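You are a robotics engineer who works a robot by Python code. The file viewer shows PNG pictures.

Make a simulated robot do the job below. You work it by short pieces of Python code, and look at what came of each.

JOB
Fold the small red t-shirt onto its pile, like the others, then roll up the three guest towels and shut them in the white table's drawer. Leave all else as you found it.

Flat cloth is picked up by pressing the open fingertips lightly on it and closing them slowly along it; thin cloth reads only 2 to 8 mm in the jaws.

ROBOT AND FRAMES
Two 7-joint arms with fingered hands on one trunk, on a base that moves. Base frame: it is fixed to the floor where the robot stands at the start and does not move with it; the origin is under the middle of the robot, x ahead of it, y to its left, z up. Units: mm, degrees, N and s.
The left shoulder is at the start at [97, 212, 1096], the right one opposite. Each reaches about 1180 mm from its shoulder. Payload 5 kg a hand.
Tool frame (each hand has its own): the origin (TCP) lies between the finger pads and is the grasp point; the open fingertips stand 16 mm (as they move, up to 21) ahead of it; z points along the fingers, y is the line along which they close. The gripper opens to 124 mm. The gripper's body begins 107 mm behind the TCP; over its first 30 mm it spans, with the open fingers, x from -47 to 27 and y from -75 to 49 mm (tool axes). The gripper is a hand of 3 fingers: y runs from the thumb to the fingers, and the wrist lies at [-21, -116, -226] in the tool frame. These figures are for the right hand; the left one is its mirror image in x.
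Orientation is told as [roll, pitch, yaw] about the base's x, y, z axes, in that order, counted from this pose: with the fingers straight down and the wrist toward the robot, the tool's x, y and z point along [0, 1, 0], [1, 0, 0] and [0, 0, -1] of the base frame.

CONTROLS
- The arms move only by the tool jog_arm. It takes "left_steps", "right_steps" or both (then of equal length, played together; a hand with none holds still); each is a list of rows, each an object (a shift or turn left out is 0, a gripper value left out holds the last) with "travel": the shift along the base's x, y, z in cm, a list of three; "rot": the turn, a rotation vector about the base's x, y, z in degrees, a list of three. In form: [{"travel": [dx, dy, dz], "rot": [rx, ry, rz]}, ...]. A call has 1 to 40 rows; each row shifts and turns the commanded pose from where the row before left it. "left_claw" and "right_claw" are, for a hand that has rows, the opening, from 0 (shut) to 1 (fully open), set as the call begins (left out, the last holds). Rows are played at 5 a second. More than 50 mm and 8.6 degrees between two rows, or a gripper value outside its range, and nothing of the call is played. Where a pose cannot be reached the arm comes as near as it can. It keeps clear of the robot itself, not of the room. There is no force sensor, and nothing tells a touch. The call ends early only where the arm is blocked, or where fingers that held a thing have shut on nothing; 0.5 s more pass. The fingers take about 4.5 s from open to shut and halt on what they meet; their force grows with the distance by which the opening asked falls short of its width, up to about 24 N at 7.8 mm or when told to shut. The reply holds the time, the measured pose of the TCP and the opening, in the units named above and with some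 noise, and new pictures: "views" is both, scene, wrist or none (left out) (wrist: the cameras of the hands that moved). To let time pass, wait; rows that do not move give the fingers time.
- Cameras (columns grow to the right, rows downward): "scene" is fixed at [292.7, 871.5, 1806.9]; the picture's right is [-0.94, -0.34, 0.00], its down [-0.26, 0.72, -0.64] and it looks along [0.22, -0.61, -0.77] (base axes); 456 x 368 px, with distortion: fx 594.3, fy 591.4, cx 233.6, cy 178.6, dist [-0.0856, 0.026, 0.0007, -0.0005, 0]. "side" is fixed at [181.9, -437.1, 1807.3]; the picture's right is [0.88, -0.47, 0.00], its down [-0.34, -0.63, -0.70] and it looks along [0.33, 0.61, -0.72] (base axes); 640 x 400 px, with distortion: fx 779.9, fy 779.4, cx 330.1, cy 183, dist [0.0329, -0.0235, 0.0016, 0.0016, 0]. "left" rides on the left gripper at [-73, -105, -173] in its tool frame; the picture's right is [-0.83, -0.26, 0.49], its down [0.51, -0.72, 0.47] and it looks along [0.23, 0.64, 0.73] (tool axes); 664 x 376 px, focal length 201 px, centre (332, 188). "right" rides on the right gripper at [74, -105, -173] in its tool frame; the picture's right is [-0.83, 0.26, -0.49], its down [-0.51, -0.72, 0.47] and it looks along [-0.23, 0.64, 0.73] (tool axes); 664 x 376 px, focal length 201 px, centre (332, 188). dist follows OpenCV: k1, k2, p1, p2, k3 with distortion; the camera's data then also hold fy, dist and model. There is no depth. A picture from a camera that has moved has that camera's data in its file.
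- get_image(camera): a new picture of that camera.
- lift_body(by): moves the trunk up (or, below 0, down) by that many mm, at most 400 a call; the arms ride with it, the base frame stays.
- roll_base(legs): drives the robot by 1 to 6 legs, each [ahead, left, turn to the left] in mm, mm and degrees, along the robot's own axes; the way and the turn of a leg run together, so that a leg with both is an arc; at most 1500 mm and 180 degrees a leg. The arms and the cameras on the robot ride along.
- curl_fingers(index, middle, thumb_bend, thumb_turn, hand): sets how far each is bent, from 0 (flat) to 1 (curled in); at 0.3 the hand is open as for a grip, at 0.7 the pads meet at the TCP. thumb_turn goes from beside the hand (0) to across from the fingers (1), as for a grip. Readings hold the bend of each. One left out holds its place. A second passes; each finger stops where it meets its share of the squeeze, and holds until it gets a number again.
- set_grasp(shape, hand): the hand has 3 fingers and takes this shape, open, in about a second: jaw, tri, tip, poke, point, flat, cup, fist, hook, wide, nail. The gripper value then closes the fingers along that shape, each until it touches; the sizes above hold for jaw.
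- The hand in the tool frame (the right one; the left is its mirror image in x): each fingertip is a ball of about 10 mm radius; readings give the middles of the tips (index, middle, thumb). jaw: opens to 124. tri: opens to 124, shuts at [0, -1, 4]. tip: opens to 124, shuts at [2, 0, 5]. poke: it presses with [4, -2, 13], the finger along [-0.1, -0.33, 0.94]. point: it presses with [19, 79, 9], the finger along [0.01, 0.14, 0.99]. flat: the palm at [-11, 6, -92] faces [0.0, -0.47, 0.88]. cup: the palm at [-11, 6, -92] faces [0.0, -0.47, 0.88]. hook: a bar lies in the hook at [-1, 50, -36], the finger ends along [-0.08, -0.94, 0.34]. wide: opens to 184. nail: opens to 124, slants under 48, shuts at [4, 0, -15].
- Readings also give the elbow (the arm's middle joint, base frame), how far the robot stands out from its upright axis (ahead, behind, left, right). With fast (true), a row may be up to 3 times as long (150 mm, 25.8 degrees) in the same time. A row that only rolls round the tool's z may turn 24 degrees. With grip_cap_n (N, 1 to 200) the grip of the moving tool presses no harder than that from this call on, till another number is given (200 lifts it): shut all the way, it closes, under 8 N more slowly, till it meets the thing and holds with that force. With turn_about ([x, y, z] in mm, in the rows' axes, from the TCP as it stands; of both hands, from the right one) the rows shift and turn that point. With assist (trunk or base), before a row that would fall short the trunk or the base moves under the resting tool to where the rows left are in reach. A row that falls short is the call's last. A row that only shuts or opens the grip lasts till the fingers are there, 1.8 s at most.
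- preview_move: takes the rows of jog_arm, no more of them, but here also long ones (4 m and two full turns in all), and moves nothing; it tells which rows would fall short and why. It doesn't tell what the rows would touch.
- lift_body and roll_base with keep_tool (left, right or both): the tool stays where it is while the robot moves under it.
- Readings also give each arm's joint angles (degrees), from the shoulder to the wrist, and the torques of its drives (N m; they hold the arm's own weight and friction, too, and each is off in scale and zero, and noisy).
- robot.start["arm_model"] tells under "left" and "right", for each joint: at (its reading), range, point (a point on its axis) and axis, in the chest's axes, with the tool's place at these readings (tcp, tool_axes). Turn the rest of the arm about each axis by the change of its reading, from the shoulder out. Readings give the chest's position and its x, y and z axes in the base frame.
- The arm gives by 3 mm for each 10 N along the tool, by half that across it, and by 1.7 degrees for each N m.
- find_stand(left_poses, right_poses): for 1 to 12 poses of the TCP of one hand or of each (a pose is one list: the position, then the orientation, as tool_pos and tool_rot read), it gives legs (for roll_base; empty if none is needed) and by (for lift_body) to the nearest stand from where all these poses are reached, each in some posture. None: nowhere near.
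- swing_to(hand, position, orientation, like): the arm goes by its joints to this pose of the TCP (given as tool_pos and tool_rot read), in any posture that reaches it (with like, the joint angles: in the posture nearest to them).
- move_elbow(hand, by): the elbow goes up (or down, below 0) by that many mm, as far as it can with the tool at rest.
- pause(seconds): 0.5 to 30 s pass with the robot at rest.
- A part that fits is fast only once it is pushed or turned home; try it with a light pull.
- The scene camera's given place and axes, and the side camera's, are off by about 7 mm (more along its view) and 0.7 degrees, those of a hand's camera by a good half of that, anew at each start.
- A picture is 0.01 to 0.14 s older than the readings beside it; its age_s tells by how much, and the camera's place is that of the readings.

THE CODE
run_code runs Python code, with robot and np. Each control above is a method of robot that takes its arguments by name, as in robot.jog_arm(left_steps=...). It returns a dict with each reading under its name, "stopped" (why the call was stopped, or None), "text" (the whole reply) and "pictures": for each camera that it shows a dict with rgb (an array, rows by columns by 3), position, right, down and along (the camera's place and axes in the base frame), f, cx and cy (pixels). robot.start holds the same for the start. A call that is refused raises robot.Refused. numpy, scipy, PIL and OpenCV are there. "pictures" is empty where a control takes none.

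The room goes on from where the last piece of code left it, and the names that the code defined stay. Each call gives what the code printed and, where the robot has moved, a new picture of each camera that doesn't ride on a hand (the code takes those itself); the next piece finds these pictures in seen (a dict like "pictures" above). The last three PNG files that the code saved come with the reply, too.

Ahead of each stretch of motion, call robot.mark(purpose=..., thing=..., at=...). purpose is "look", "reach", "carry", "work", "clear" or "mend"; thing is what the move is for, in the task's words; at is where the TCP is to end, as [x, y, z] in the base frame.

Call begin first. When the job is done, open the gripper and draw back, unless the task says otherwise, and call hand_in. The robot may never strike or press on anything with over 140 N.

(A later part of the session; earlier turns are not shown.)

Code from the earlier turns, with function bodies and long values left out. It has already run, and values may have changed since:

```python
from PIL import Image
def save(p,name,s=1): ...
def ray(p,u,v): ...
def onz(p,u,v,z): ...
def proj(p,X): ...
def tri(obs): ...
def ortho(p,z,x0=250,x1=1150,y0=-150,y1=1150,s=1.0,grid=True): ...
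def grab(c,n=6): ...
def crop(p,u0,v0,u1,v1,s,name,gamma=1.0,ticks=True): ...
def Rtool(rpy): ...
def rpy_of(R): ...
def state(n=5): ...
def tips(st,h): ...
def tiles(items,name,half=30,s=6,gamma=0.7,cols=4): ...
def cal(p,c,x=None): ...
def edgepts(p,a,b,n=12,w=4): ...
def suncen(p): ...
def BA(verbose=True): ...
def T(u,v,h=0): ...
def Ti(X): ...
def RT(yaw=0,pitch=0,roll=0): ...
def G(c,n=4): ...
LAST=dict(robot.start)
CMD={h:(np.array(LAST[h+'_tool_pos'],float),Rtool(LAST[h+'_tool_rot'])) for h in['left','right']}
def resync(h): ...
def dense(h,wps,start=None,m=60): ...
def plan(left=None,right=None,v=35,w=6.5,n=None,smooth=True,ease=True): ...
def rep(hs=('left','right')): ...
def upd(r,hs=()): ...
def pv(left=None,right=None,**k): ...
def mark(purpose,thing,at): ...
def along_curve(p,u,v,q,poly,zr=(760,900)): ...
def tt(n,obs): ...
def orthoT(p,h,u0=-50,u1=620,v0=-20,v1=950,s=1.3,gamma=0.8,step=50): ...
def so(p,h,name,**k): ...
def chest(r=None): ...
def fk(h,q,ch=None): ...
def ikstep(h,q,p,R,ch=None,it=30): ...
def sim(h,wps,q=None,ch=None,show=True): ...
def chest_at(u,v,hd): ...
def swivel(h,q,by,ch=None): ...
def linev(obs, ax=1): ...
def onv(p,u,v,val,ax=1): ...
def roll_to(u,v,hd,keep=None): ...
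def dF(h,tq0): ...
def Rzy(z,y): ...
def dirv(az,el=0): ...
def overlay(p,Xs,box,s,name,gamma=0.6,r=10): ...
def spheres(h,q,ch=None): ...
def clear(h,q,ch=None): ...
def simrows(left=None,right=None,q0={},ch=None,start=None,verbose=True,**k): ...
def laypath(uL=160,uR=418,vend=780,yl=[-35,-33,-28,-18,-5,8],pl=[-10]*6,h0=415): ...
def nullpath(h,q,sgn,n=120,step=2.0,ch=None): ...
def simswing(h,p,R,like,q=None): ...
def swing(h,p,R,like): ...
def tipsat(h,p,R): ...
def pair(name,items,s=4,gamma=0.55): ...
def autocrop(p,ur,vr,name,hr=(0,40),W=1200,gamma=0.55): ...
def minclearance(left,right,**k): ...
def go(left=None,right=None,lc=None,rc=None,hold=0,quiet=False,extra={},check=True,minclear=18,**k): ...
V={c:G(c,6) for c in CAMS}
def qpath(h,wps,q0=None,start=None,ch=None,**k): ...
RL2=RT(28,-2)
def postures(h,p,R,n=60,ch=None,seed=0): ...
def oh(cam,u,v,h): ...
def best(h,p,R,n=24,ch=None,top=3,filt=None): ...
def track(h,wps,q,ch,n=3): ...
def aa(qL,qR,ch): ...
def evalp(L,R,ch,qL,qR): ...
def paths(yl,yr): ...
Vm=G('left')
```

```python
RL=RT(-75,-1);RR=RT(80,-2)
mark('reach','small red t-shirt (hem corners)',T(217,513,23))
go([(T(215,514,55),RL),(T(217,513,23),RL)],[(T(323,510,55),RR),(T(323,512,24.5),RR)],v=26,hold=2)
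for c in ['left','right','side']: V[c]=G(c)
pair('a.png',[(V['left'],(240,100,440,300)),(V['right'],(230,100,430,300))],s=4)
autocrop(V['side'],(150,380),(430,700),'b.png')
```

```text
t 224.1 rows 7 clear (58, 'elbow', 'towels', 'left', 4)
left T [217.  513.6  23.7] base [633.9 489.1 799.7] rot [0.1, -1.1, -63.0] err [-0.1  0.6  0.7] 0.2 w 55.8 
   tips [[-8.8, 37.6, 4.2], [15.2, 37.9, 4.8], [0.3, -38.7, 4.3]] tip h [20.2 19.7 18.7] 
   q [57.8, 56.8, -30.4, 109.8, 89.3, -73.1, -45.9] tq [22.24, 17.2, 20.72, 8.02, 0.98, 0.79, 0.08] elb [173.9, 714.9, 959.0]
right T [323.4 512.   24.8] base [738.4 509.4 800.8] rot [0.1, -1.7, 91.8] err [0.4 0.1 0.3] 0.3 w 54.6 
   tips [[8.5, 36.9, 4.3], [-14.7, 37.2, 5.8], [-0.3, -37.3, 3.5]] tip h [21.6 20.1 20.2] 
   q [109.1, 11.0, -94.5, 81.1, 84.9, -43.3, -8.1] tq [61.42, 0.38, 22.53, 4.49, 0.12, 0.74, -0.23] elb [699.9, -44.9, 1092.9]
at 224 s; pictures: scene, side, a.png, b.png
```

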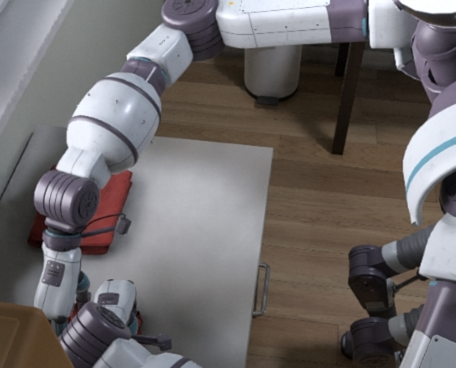

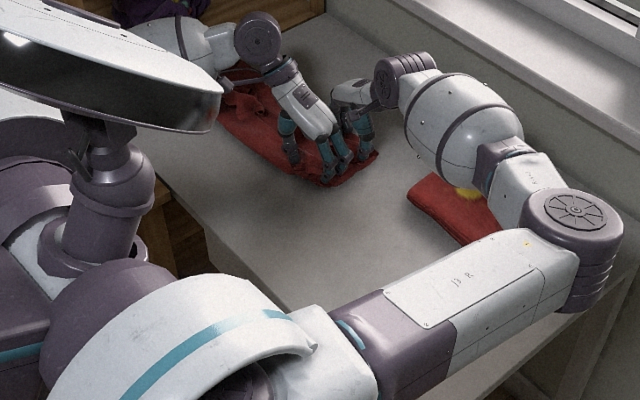

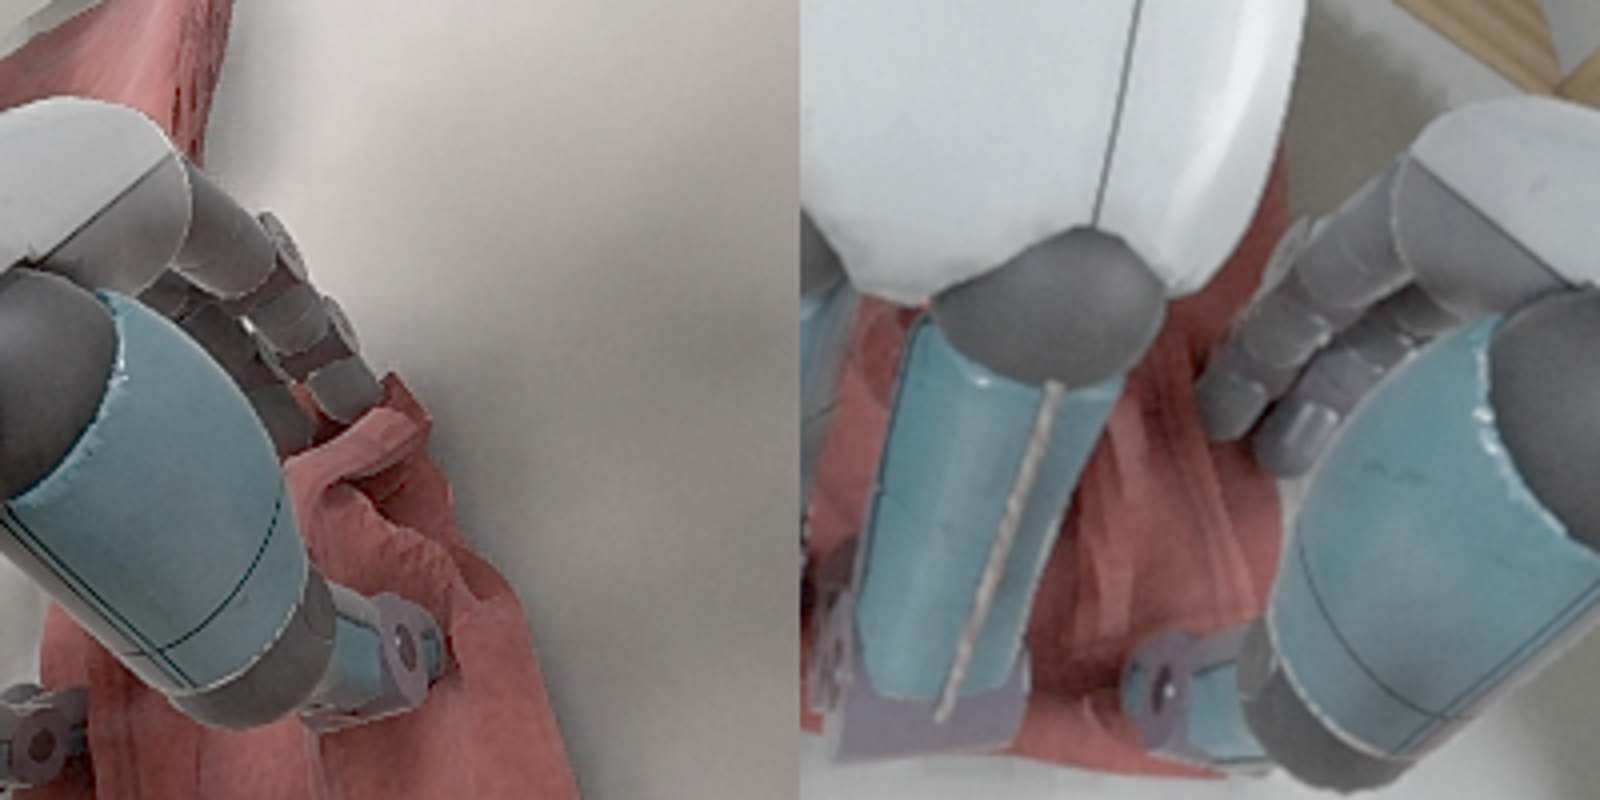

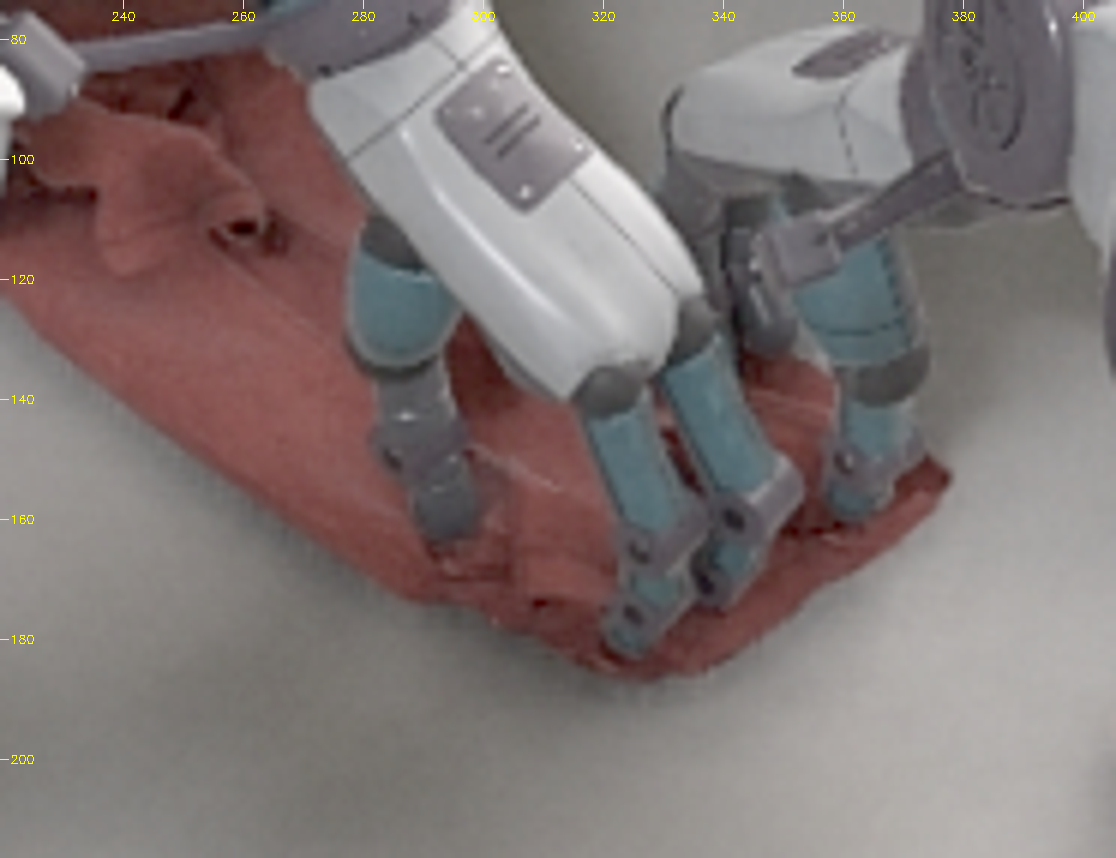

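```python
mark('work','small red t-shirt: pinch hem corners',T(217,513,20))
go([(T(217,513,20.2),RL)],[(T(323,512,21.3),RR)],n=1)
eL=LAST['left_tool_pos'][2]-CMD['left'][0][2];eR=LAST['right_tool_pos'][2]-CMD['right'][0][2];print(eL,eR)
if 0.8<eL<5 and 0.8<eR<5:
    go([(T(217,513,20.2+max(0,eL-2)),RL)],[(T(323,512,21.3+max(0,eR-2)),RR)],lc=0,rc=0,n=4,hold=7)
for c in ['left','right','side']: V[c]=G(c)
pair('a.png',[(V['left'],(240,100,440,300)),(V['right'],(230,100,430,300))],s=4)
autocrop(V['side'],(150,380),(430,700),'b.png')
```

```text
t 224.8 rows 1 clear (56, 'elbow', 'towels', 'left', 0)
left T [216.4 513.5  22.2] base [633.3 488.9 798.2] rot [0.2, -1.0, -62.9] err [-0.7  0.4  2. ] 0.3 w 55.8 
   tips [[-8.8, 37.6, 4.2], [15.4, 38.6, 4.3], [0.3, -38.7, 4.3]] tip h [18.6 18.6 17.2] 
   q [57.7, 56.7, -30.5, 109.8, 89.1, -72.9, -46.0] tq [22.33, 16.3, 19.28, 7.81, 0.92, 0.7, 0.19] elb [172.9, 715.1, 957.8]
right T [322.9 512.   24. ] base [737.9 509.3 800. ] rot [0.0, -1.6, 91.8] err [-0.1  0.   2.7] 0.4 w 55.8 
   tips [[8.5, 36.9, 4.3], [-14.8, 38.0, 4.8], [-0.1, -38.7, 2.9]] tip h [20.7 20.3 20. ] 
   q [108.9, 10.9, -94.5, 81.0, 84.8, -43.3, -8.1] tq [57.52, -0.05, 19.39, 3.29, 0.13, 0.5, -0.32] elb [699.0, -44.1, 1091.9]
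2.0 2.7000000000000455
t 229.8 rows 11 clear (56, 'elbow', 'towels', 'left', 0)
left T [216.3 513.4  22.1] base [633.3 488.8 798.1] rot [0.2, -1.1, -63.0] err [-0.7  0.3  1.9] 0.3 w 0.0 
   tips [[-3.6, 6.1, 5.4], [15.8, 4.9, 4.1], [1.8, -13.5, 2.4]] tip h [16.8 18.1 19.4] 
   q [57.6, 56.7, -30.4, 109.8, 89.2, -72.9, -46.1] tq [21.88, 17.0, 20.13, 6.91, 0.91, 0.53, 0.13] elb [172.9, 715.1, 957.8]
right T [321.8 513.   24.6] base [736.6 510.  800.6] rot [0.1, -2.0, 91.8] err [-1.4  0.7  2.6] 0.1 w 0.0 
   tips [[4.6, 0.2, 4.4], [-14.8, 2.8, 4.5], [-3.9, -20.4, 4.0]] tip h [20.2 20.2 19.9] 
   q [108.8, 11.1, -94.4, 81.2, 84.8, -43.0, -8.1] tq [58.87, 2.11, 19.52, 2.29, -0.45, 0.6, -0.39] elb [698.9, -45.1, 1090.9]
at 230 s; pictures: scene, side, a.png, b.png
```

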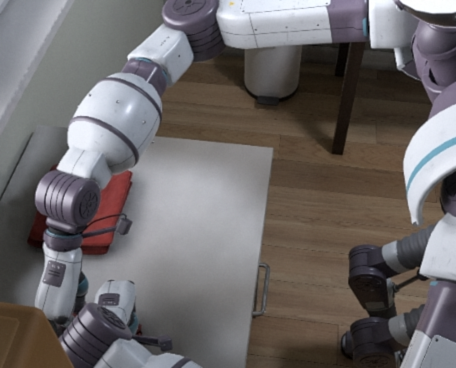

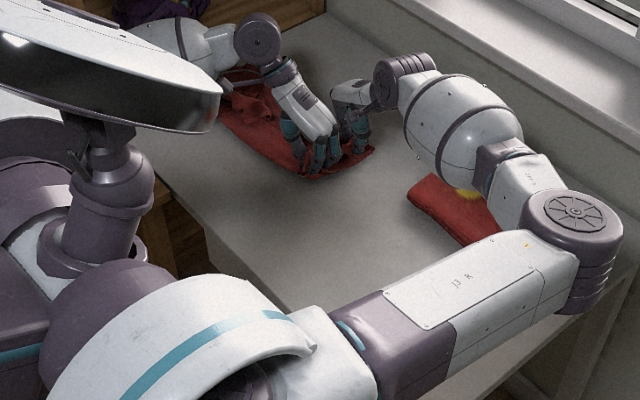

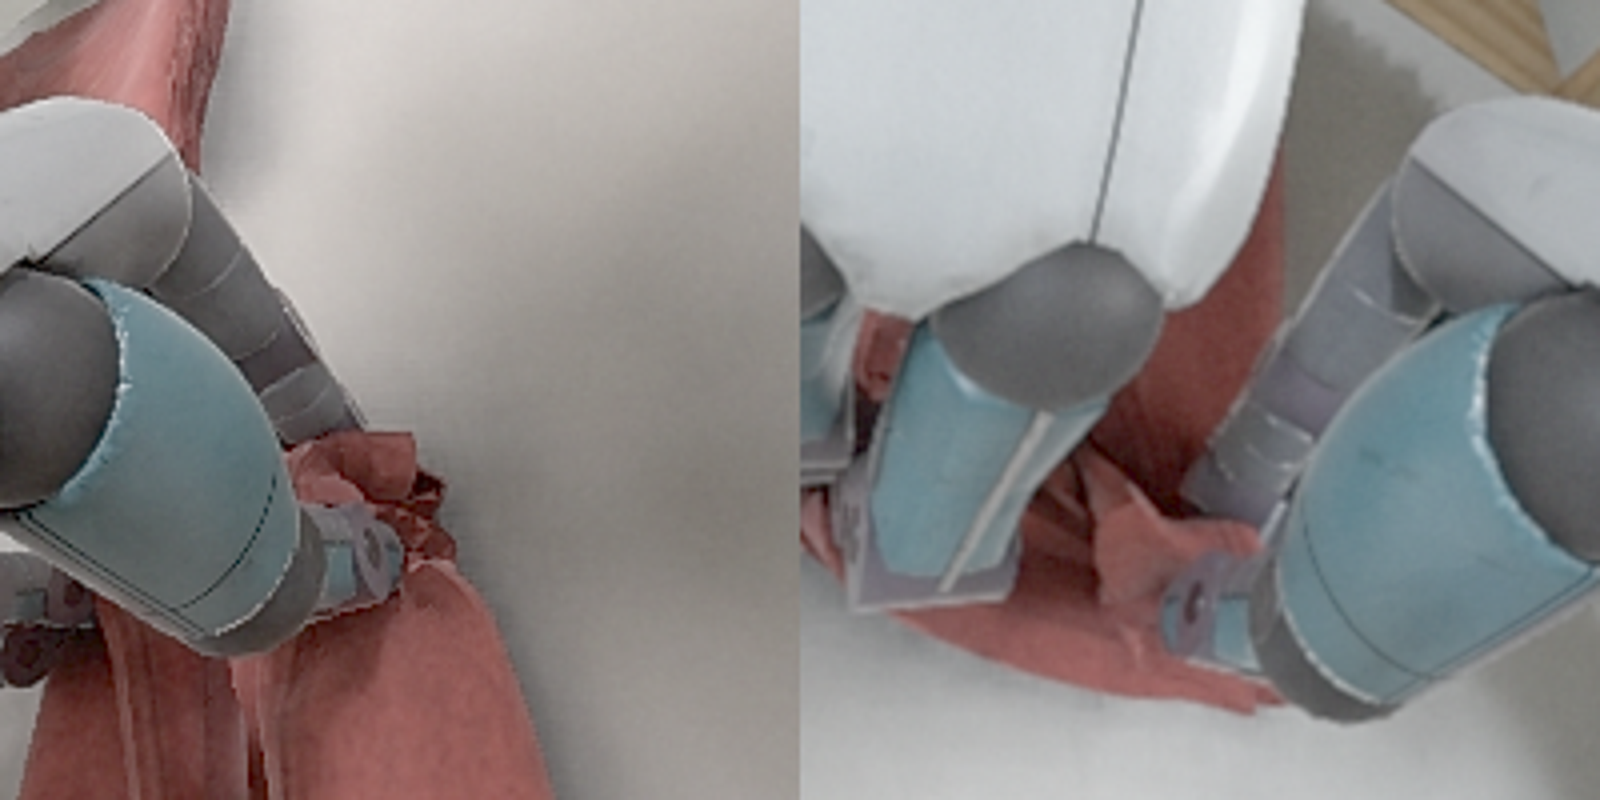

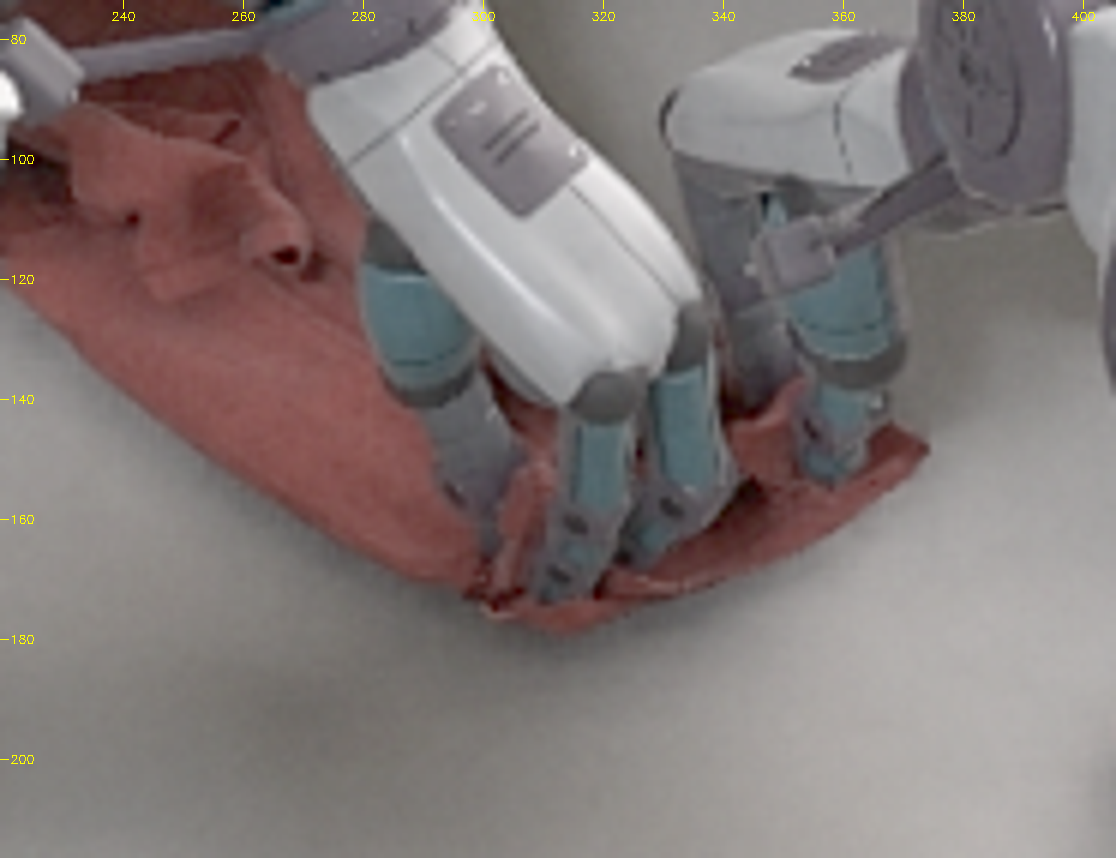

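```python
def two(pts,RL,RR,d=53):
    return [(T(u-d,v+.5,h),RL) for u,v,h in pts],[(T(u+d,v-.5,h+1),RR) for u,v,h in pts]
L,R=two([(282,505,55),(345,470,90),(400,420,112),(412,360,130)],RL,RR)
simrows(L,R,v=26)
mark('carry','small red t-shirt: hem to its pile',T(465,360,131))
go(L,R,v=26)
for c in ['left','right','side','scene']: V[c]=G(c)
so(V['side'],8,'a.png',u0=100,u1=560,v0=100,v1=900,s=1.5,gamma=0.6)
Image.fromarray(np.vstack([V['left']['rgb'],V['right']['rgb']])).resize((1195,1354),Image.BICUBIC).save('b.png')
```

```text
left 12 rows err 0.1 clear (55, 'elbow', 'towels', 5) q [ 82.  35. -40.  95.  81. -84. -35.] elb [  2. 701. 185.] wr [349. 482. 353.]
right 12 rows err 0.1 clear (34, 'hand', 'sill', 10) q [113.  20. -84.  69. 103. -56. -34.] elb [167. -94. 356.] wr [465. 234. 352.]
  arm-arm (22, 'hand', 'hand', 0)
t 233.5 rows 12 clear (34, 'hand', 'sill', 'right', 10)
left T [359.3 360.1 130.4] base [804.7 368.1 906.4] rot [0.1, -1.1, -62.9] err [ 0.4 -0.3  0.4] 0.3 w 0.0 
   tips [[-3.6, 6.1, 5.4], [15.8, 4.9, 4.1], [1.8, -13.5, 2.4]] tip h [125.1 126.4 127.7] 
   q [82.1, 34.3, -39.5, 95.5, 80.7, -84.1, -34.2] tq [34.57, 4.73, 19.75, 8.77, 1.01, 0.89, 0.15] elb [386.0, 627.1, 957.9]
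right T [465.5 360.5 130.7] base [908.5 390.2 906.7] rot [0.2, -2.0, 91.8] err [ 0.3  1.  -0.3] 0.2 w 0.0 
   tips [[4.6, 0.2, 4.4], [-14.0, 4.0, 4.1], [-3.9, -20.4, 4.0]] tip h [126.3 126.7 126. ] 
   q [112.4, 19.6, -83.6, 69.3, 102.1, -56.8, -33.6] tq [69.46, 1.9, 22.86, 4.06, 0.41, 0.9, -0.15] elb [711.0, -114.8, 1128.9]
at 236 s; pictures: scene, side, a.png, b.png
```

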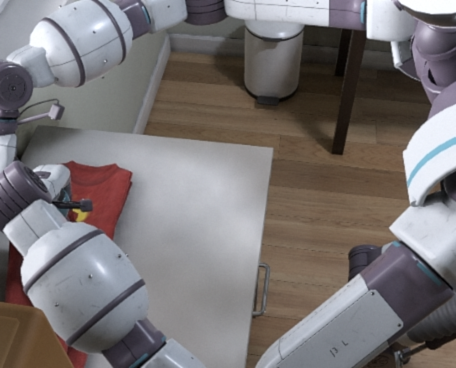

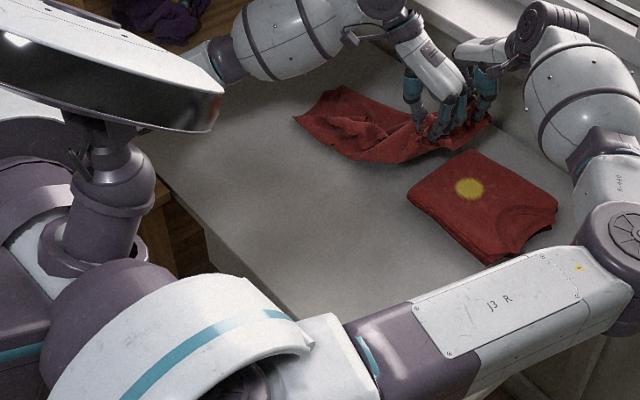

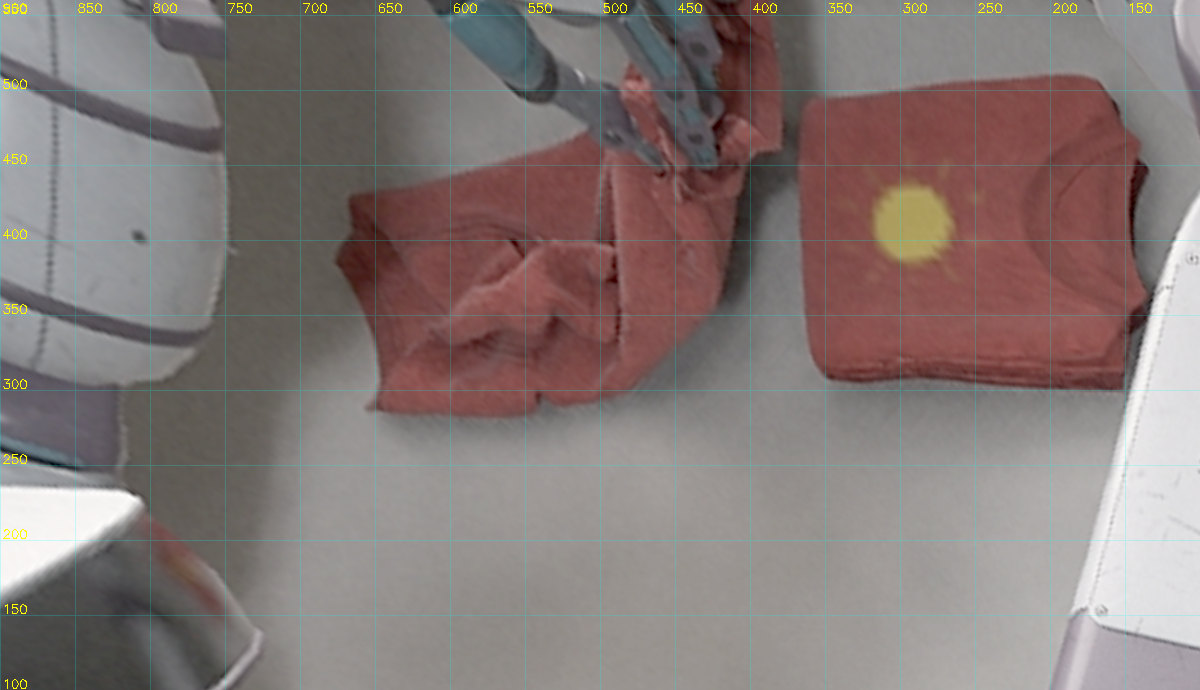

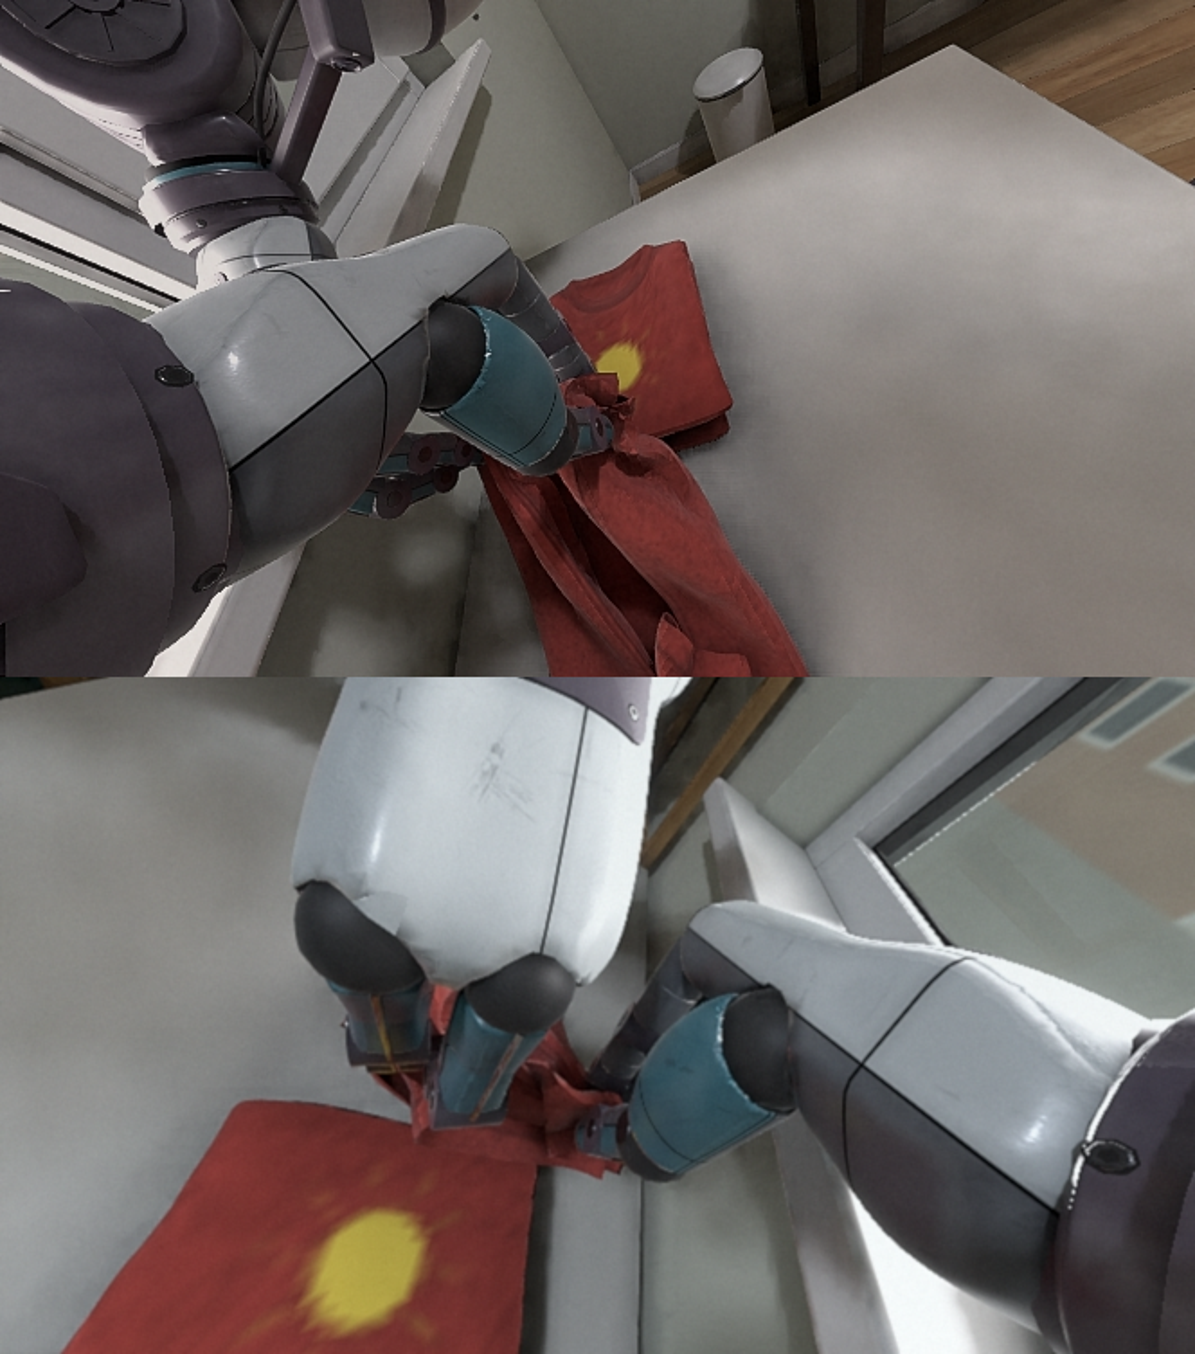

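```python
L,R=two([(410,310,128),(404,270,100),(401,251,60)],RL,RR)
simrows(L,R,v=24)
mark('carry','small red t-shirt: hem onto its pile',T(454,251,61))
go(L,R,v=24,hold=1)
for c in ['left','right','side','scene']: V[c]=G(c)
so(V['side'],25,'a.png',u0=200,u1=560,v0=80,v1=700,s=2,gamma=0.6)
so(V['left'],35,'b.png',u0=200,u1=560,v0=80,v1=700,s=2,gamma=0.6)
so(V['right'],35,'c.png',u0=200,u1=560,v0=80,v1=700,s=2,gamma=0.6)
```

```text
left 8 rows err 0.1 clear (31, 'elbow', 'towels', 7) q [ 79.  27. -46.  95.  72. -78. -30.] elb [ 15. 642. 143.] wr [338. 373. 283.]
right 8 rows err 0.1 clear (33, 'hand', 'sill', 4) q [107.  30. -83.  76. 103. -55. -40.] elb [ 134. -180.  316.] wr [454. 125. 282.]
  arm-arm (22, 'hand', 'hand', 0)
t 238.0 rows 9 clear (31, 'elbow', 'towels', 'left', 7)
left T [347.  252.1  62.5] base [814.8 259.8 838.5] rot [0.3, -1.1, -62.9] err [-1.1  0.3  2.5] 0.4 w 0.0 
   tips [[-3.6, 6.1, 5.4], [15.8, 4.9, 4.1], [1.8, -13.5, 2.4]] tip h [57.2 58.6 59.9] 
   q [79.2, 26.9, -46.1, 95.6, 72.0, -77.8, -29.3] tq [32.11, 1.97, 16.04, 10.02, 0.79, 0.45, 0.22] elb [409.0, 575.1, 921.0]
right T [453.5 253.   67.3] base [918.8 282.6 843.3] rot [0.0, -2.2, 91.9] err [-1.   2.4  6.3] 0.2 w 0.0 
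   tips [[4.6, 0.2, 4.4], [-14.0, 4.0, 4.1], [-4.2, -20.8, 4.1]] tip h [62.9 63.4 62.4] 
   q [107.4, 30.3, -84.1, 75.6, 103.5, -54.3, -40.4] tq [53.24, 8.88, 13.91, 2.63, -0.76, -0.65, -0.41] elb [696.2, -205.0, 1096.9]
at 244 s; pictures: scene, side, a.png, b.png, c.png
```

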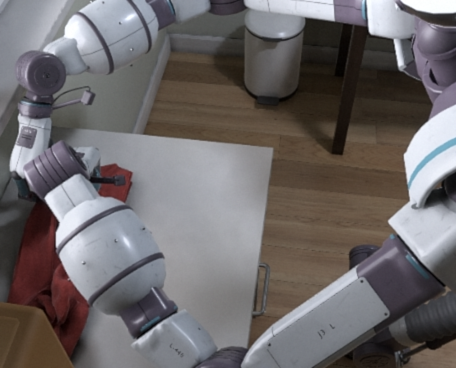

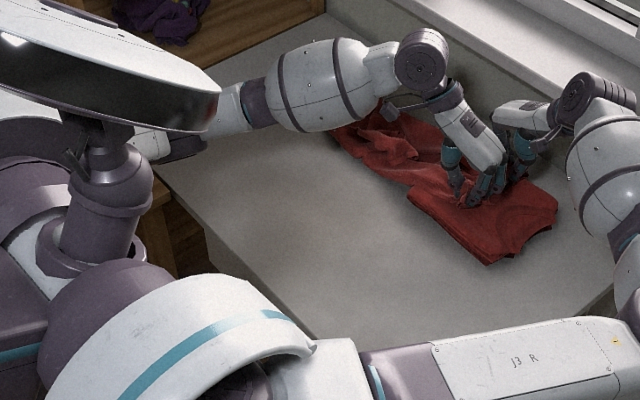

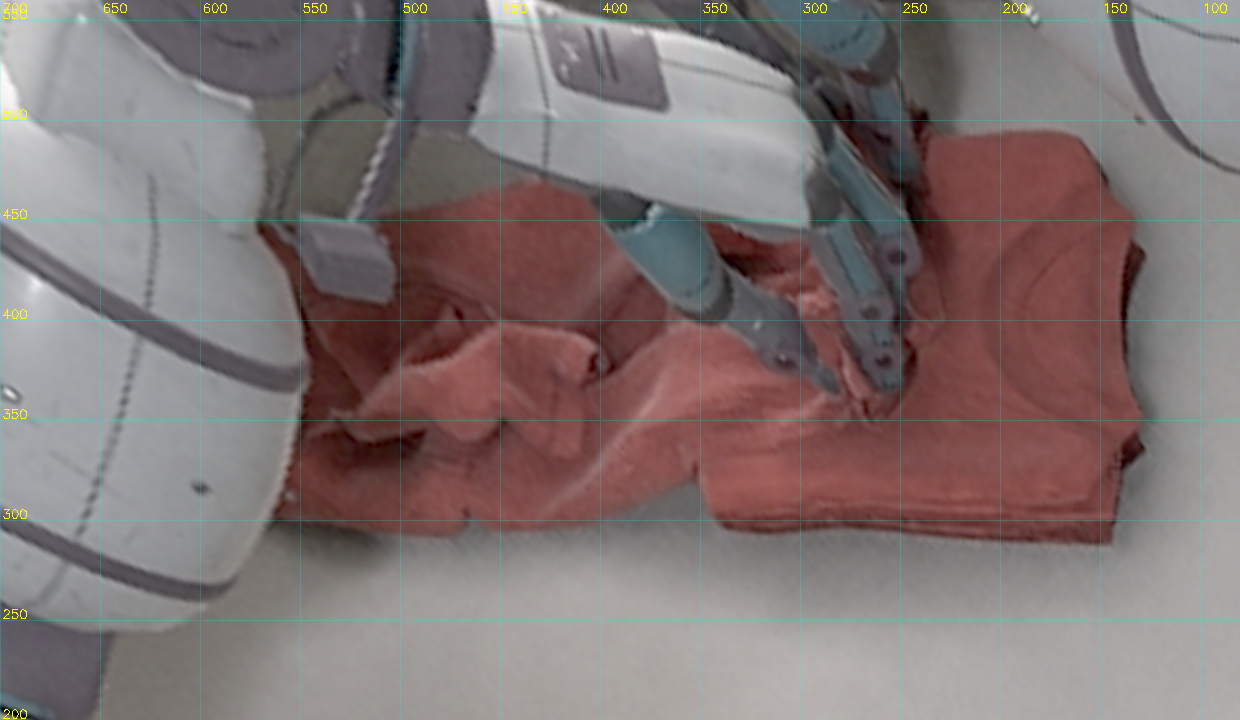

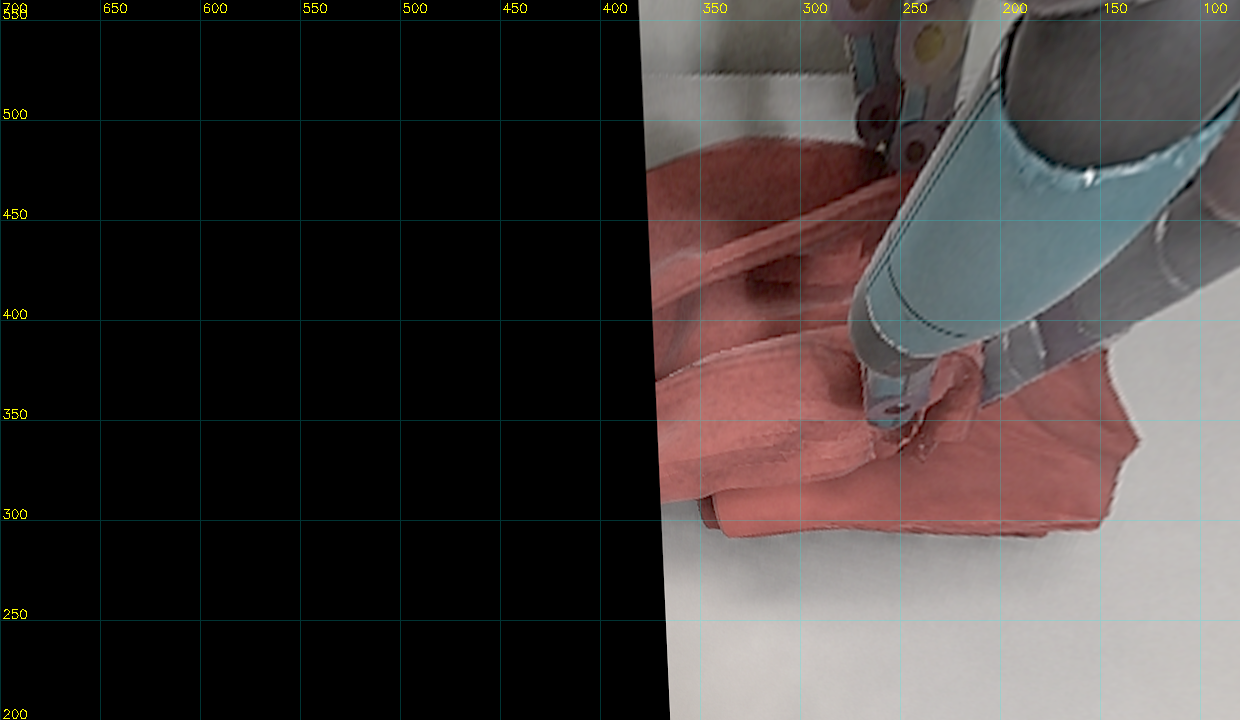

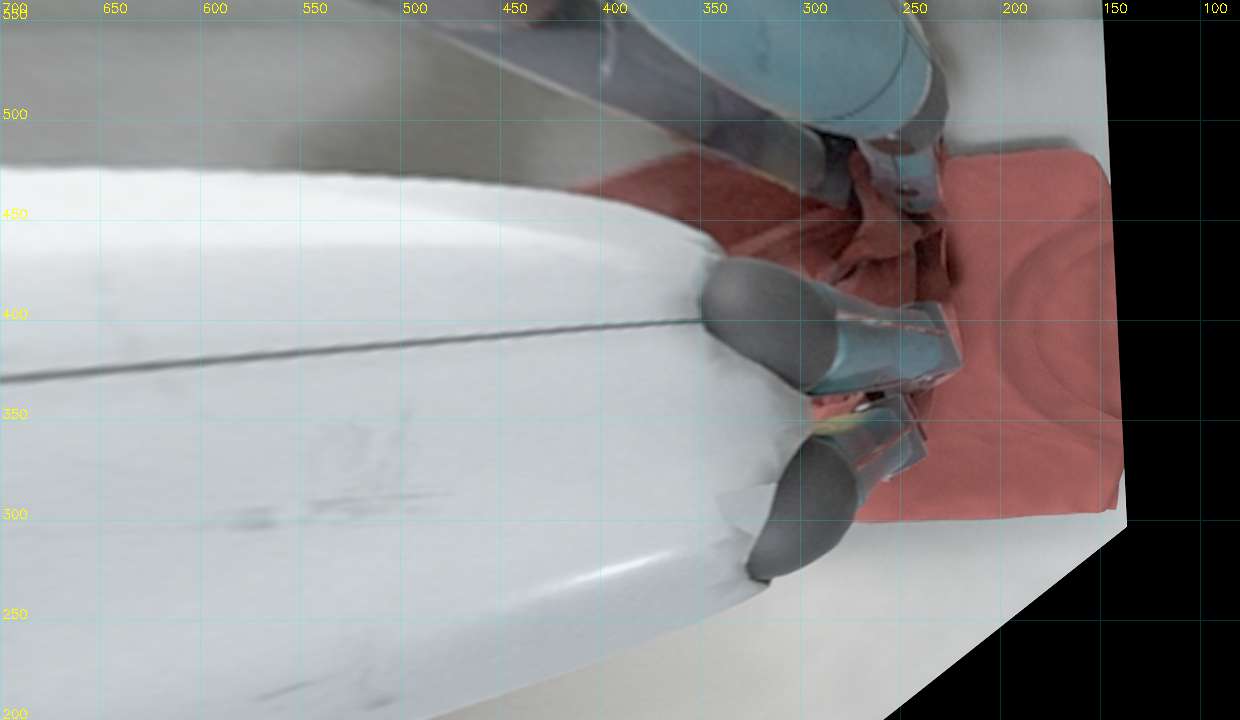

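```python
mark('carry','small red t-shirt: square the hem on its pile',T(440,250,67))
L=[(T(346,251.5,78),RL),(T(335,251.5,78),RL),(T(333,250.5,63),RL)]
R=[(T(452,250.5,82),RR),(T(441,250.5,82),RR),(T(439,249.5,67),RR)]
go(L,R,v=14,hold=1)
for c in ['left','right','side','scene']: V[c]=G(c)
so(V['side'],25,'a.png',u0=200,u1=560,v0=80,v1=700,s=2,gamma=0.6)
so(V['left'],38,'b.png',u0=250,u1=530,v0=100,v1=400,s=3,gamma=0.6)
so(V['right'],38,'c.png',u0=250,u1=530,v0=100,v1=400,s=3,gamma=0.6)
```

```text
t 246.4 rows 6 clear (26, 'elbow', 'towels', 'left', 4)
left T [332.8 250.5  64.5] base [801.2 255.3 840.5] rot [0.2, -1.2, -62.9] err [-0.2 -0.1  1.5] 0.4 w 0.0 
   tips [[-4.2, 7.1, 4.7], [15.8, 4.9, 4.1], [1.8, -13.5, 2.4]] tip h [59.9 60.6 61.8] 
   q [78.4, 27.7, -45.9, 98.2, 71.8, -78.1, -27.7] tq [32.39, 2.43, 17.86, 10.15, 0.78, 0.74, 0.12] elb [401.7, 579.0, 918.0]
right T [438.8 250.6  68.8] base [904.9 277.2 844.8] rot [0.2, -2.0, 91.8] err [-0.5  1.   1.8] 0.2 w 0.0 
   tips [[4.6, 0.2, 4.4], [-14.0, 4.0, 4.1], [-4.2, -20.8, 4.1]] tip h [64.4 64.8 64. ] 
   q [107.1, 31.7, -83.8, 78.9, 102.0, -54.2, -38.0] tq [60.21, 4.49, 20.37, 3.75, 0.25, 0.69, -0.28] elb [693.0, -217.1, 1096.0]
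at 253 s; pictures: scene, side, a.png, b.png, c.png
```

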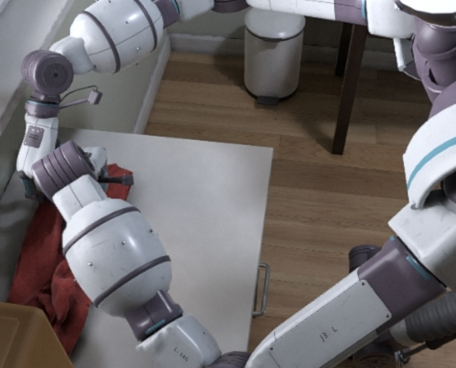

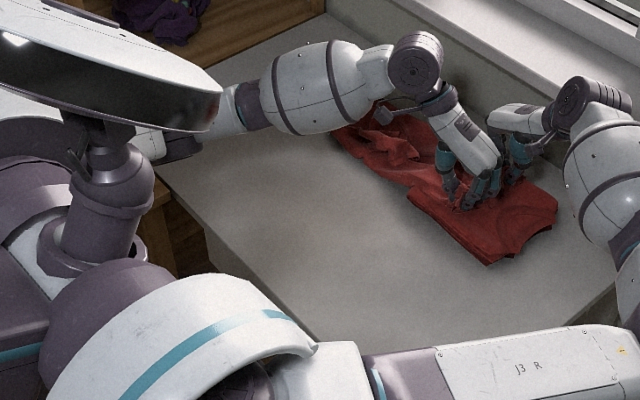

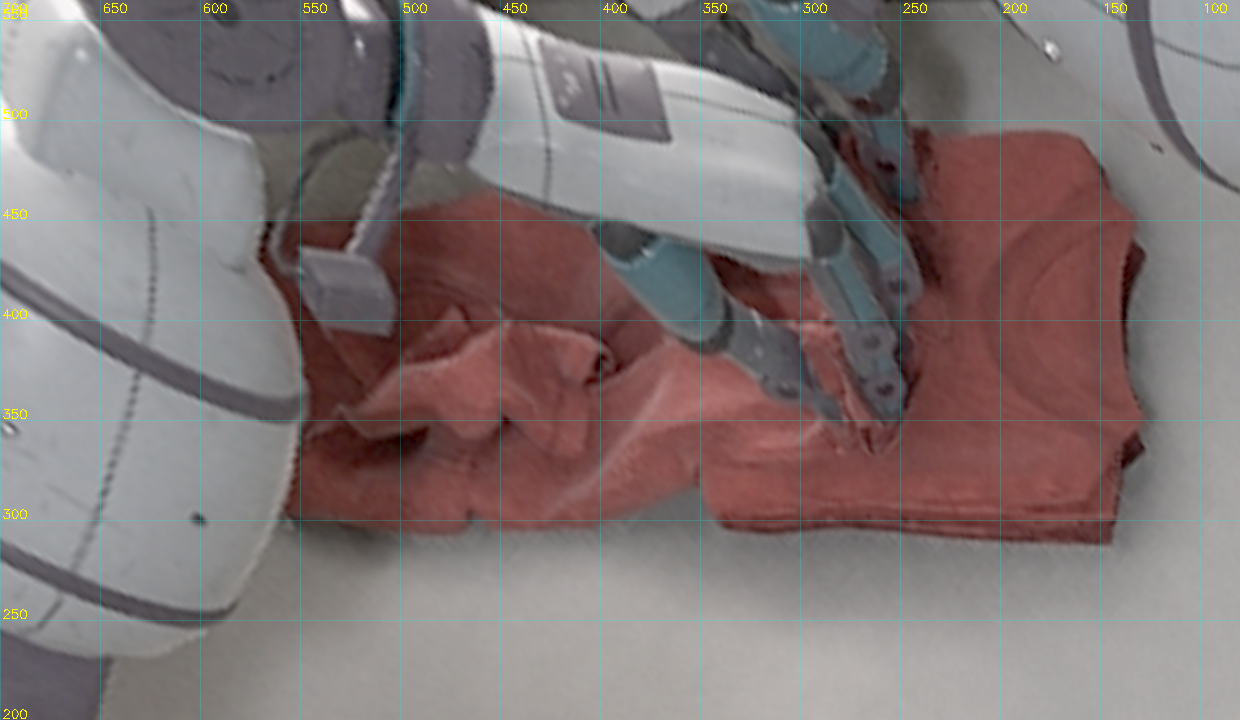

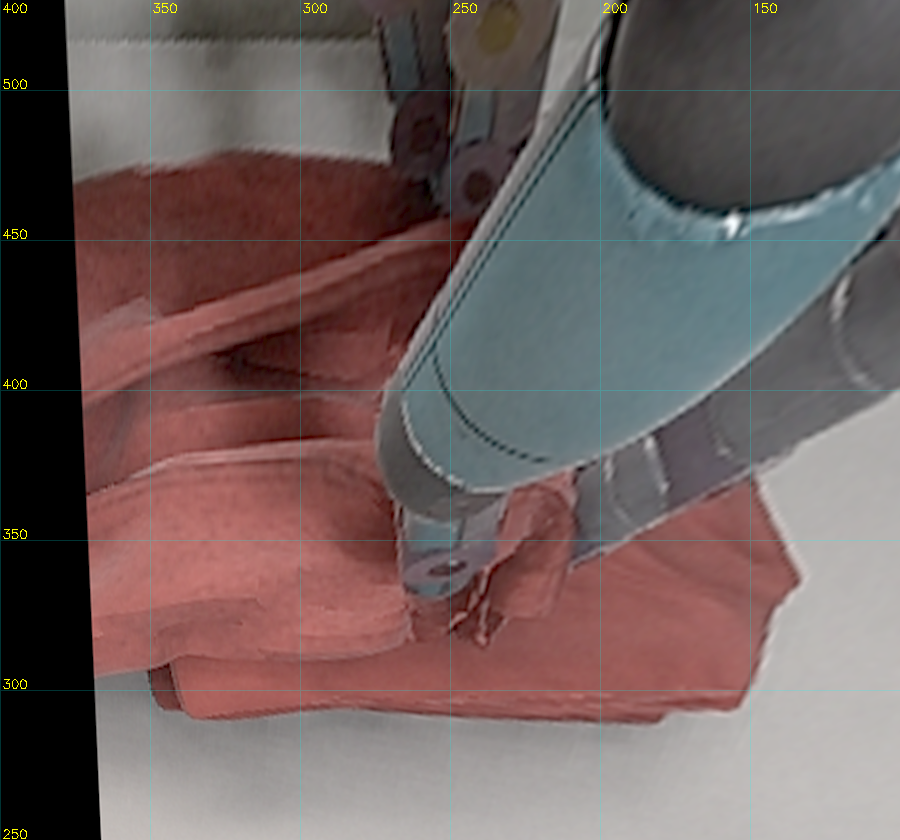

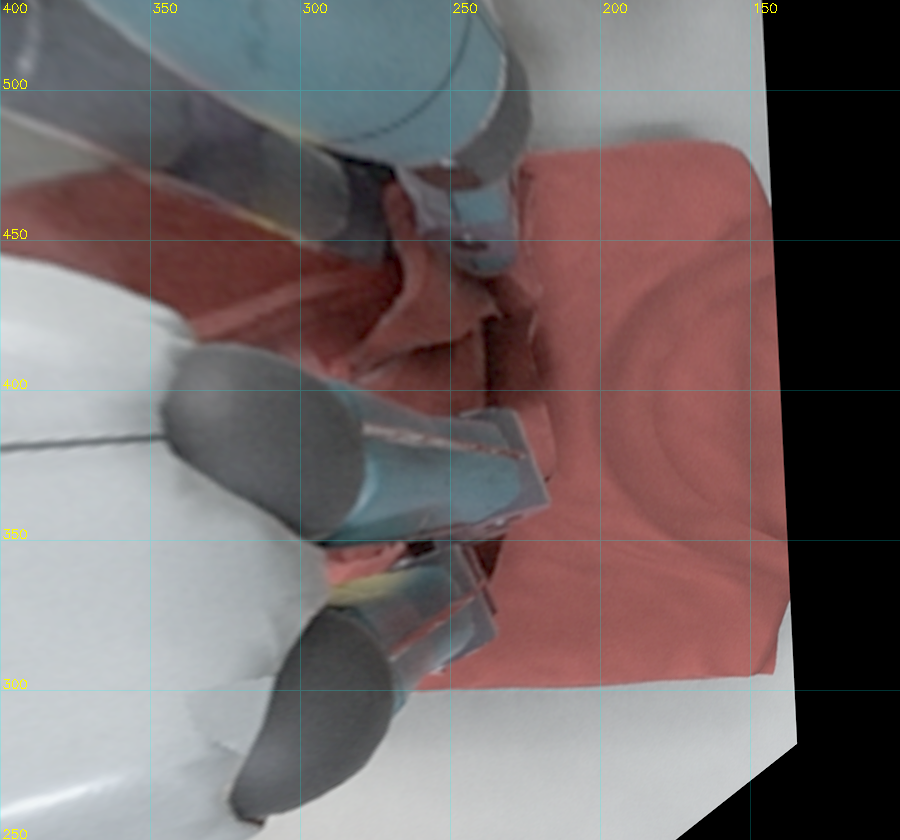

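```python
mark('clear','small red t-shirt: let the hem go and spread it',T(439,224,66))
go([(T(332,225,62),RL)],[(T(440,224,66),RR)],lc=0.47,rc=0.47,n=10,hold=1,ease=False)
for c in ['left','right','side','scene']: V[c]=G(c,2)
so(V['side'],25,'a.png',u0=200,u1=560,v0=80,v1=700,s=2,gamma=0.6)
so(V['left'],38,'b.png',u0=250,u1=530,v0=100,v1=400,s=3,gamma=0.6)
so(V['right'],38,'c.png',u0=250,u1=530,v0=100,v1=400,s=3,gamma=0.6)
```

```text
t 255.8 rows 11 clear (26, 'elbow', 'towels', 'left', 0)
left T [332.3 225.1  62.4] base [805.9 230.4 838.4] rot [0.1, -1.1, -62.9] err [0.2 0.2 0.4] 0.3 w 58.6 
   tips [[-7.8, 39.1, 5.1], [15.7, 38.9, 4.3], [-0.4, -40.2, 3.7]] tip h [58.  58.9 57.9] 
   q [78.9, 25.6, -47.0, 97.9, 70.2, -77.9, -26.0] tq [34.31, 0.24, 19.06, 10.61, 0.76, 1.19, 0.18] elb [413.1, 565.0, 914.2]
right T [440.5 224.5  65.5] base [912.  252.  841.5] rot [0.2, -2.0, 91.8] err [ 0.4  0.6 -0.5] 0.2 w 58.6 
   tips [[7.9, 38.2, 4.8], [-16.4, 38.9, 4.8], [0.0, -40.5, 4.0]] tip h [62.1 62.  60.1] 
   q [107.1, 34.0, -83.9, 79.4, 103.5, -54.5, -40.2] tq [63.94, 4.94, 23.56, 4.54, 0.55, 0.71, -0.27] elb [689.0, -235.0, 1097.0]
at 256 s; pictures: scene, side, a.png, b.png, c.png
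```

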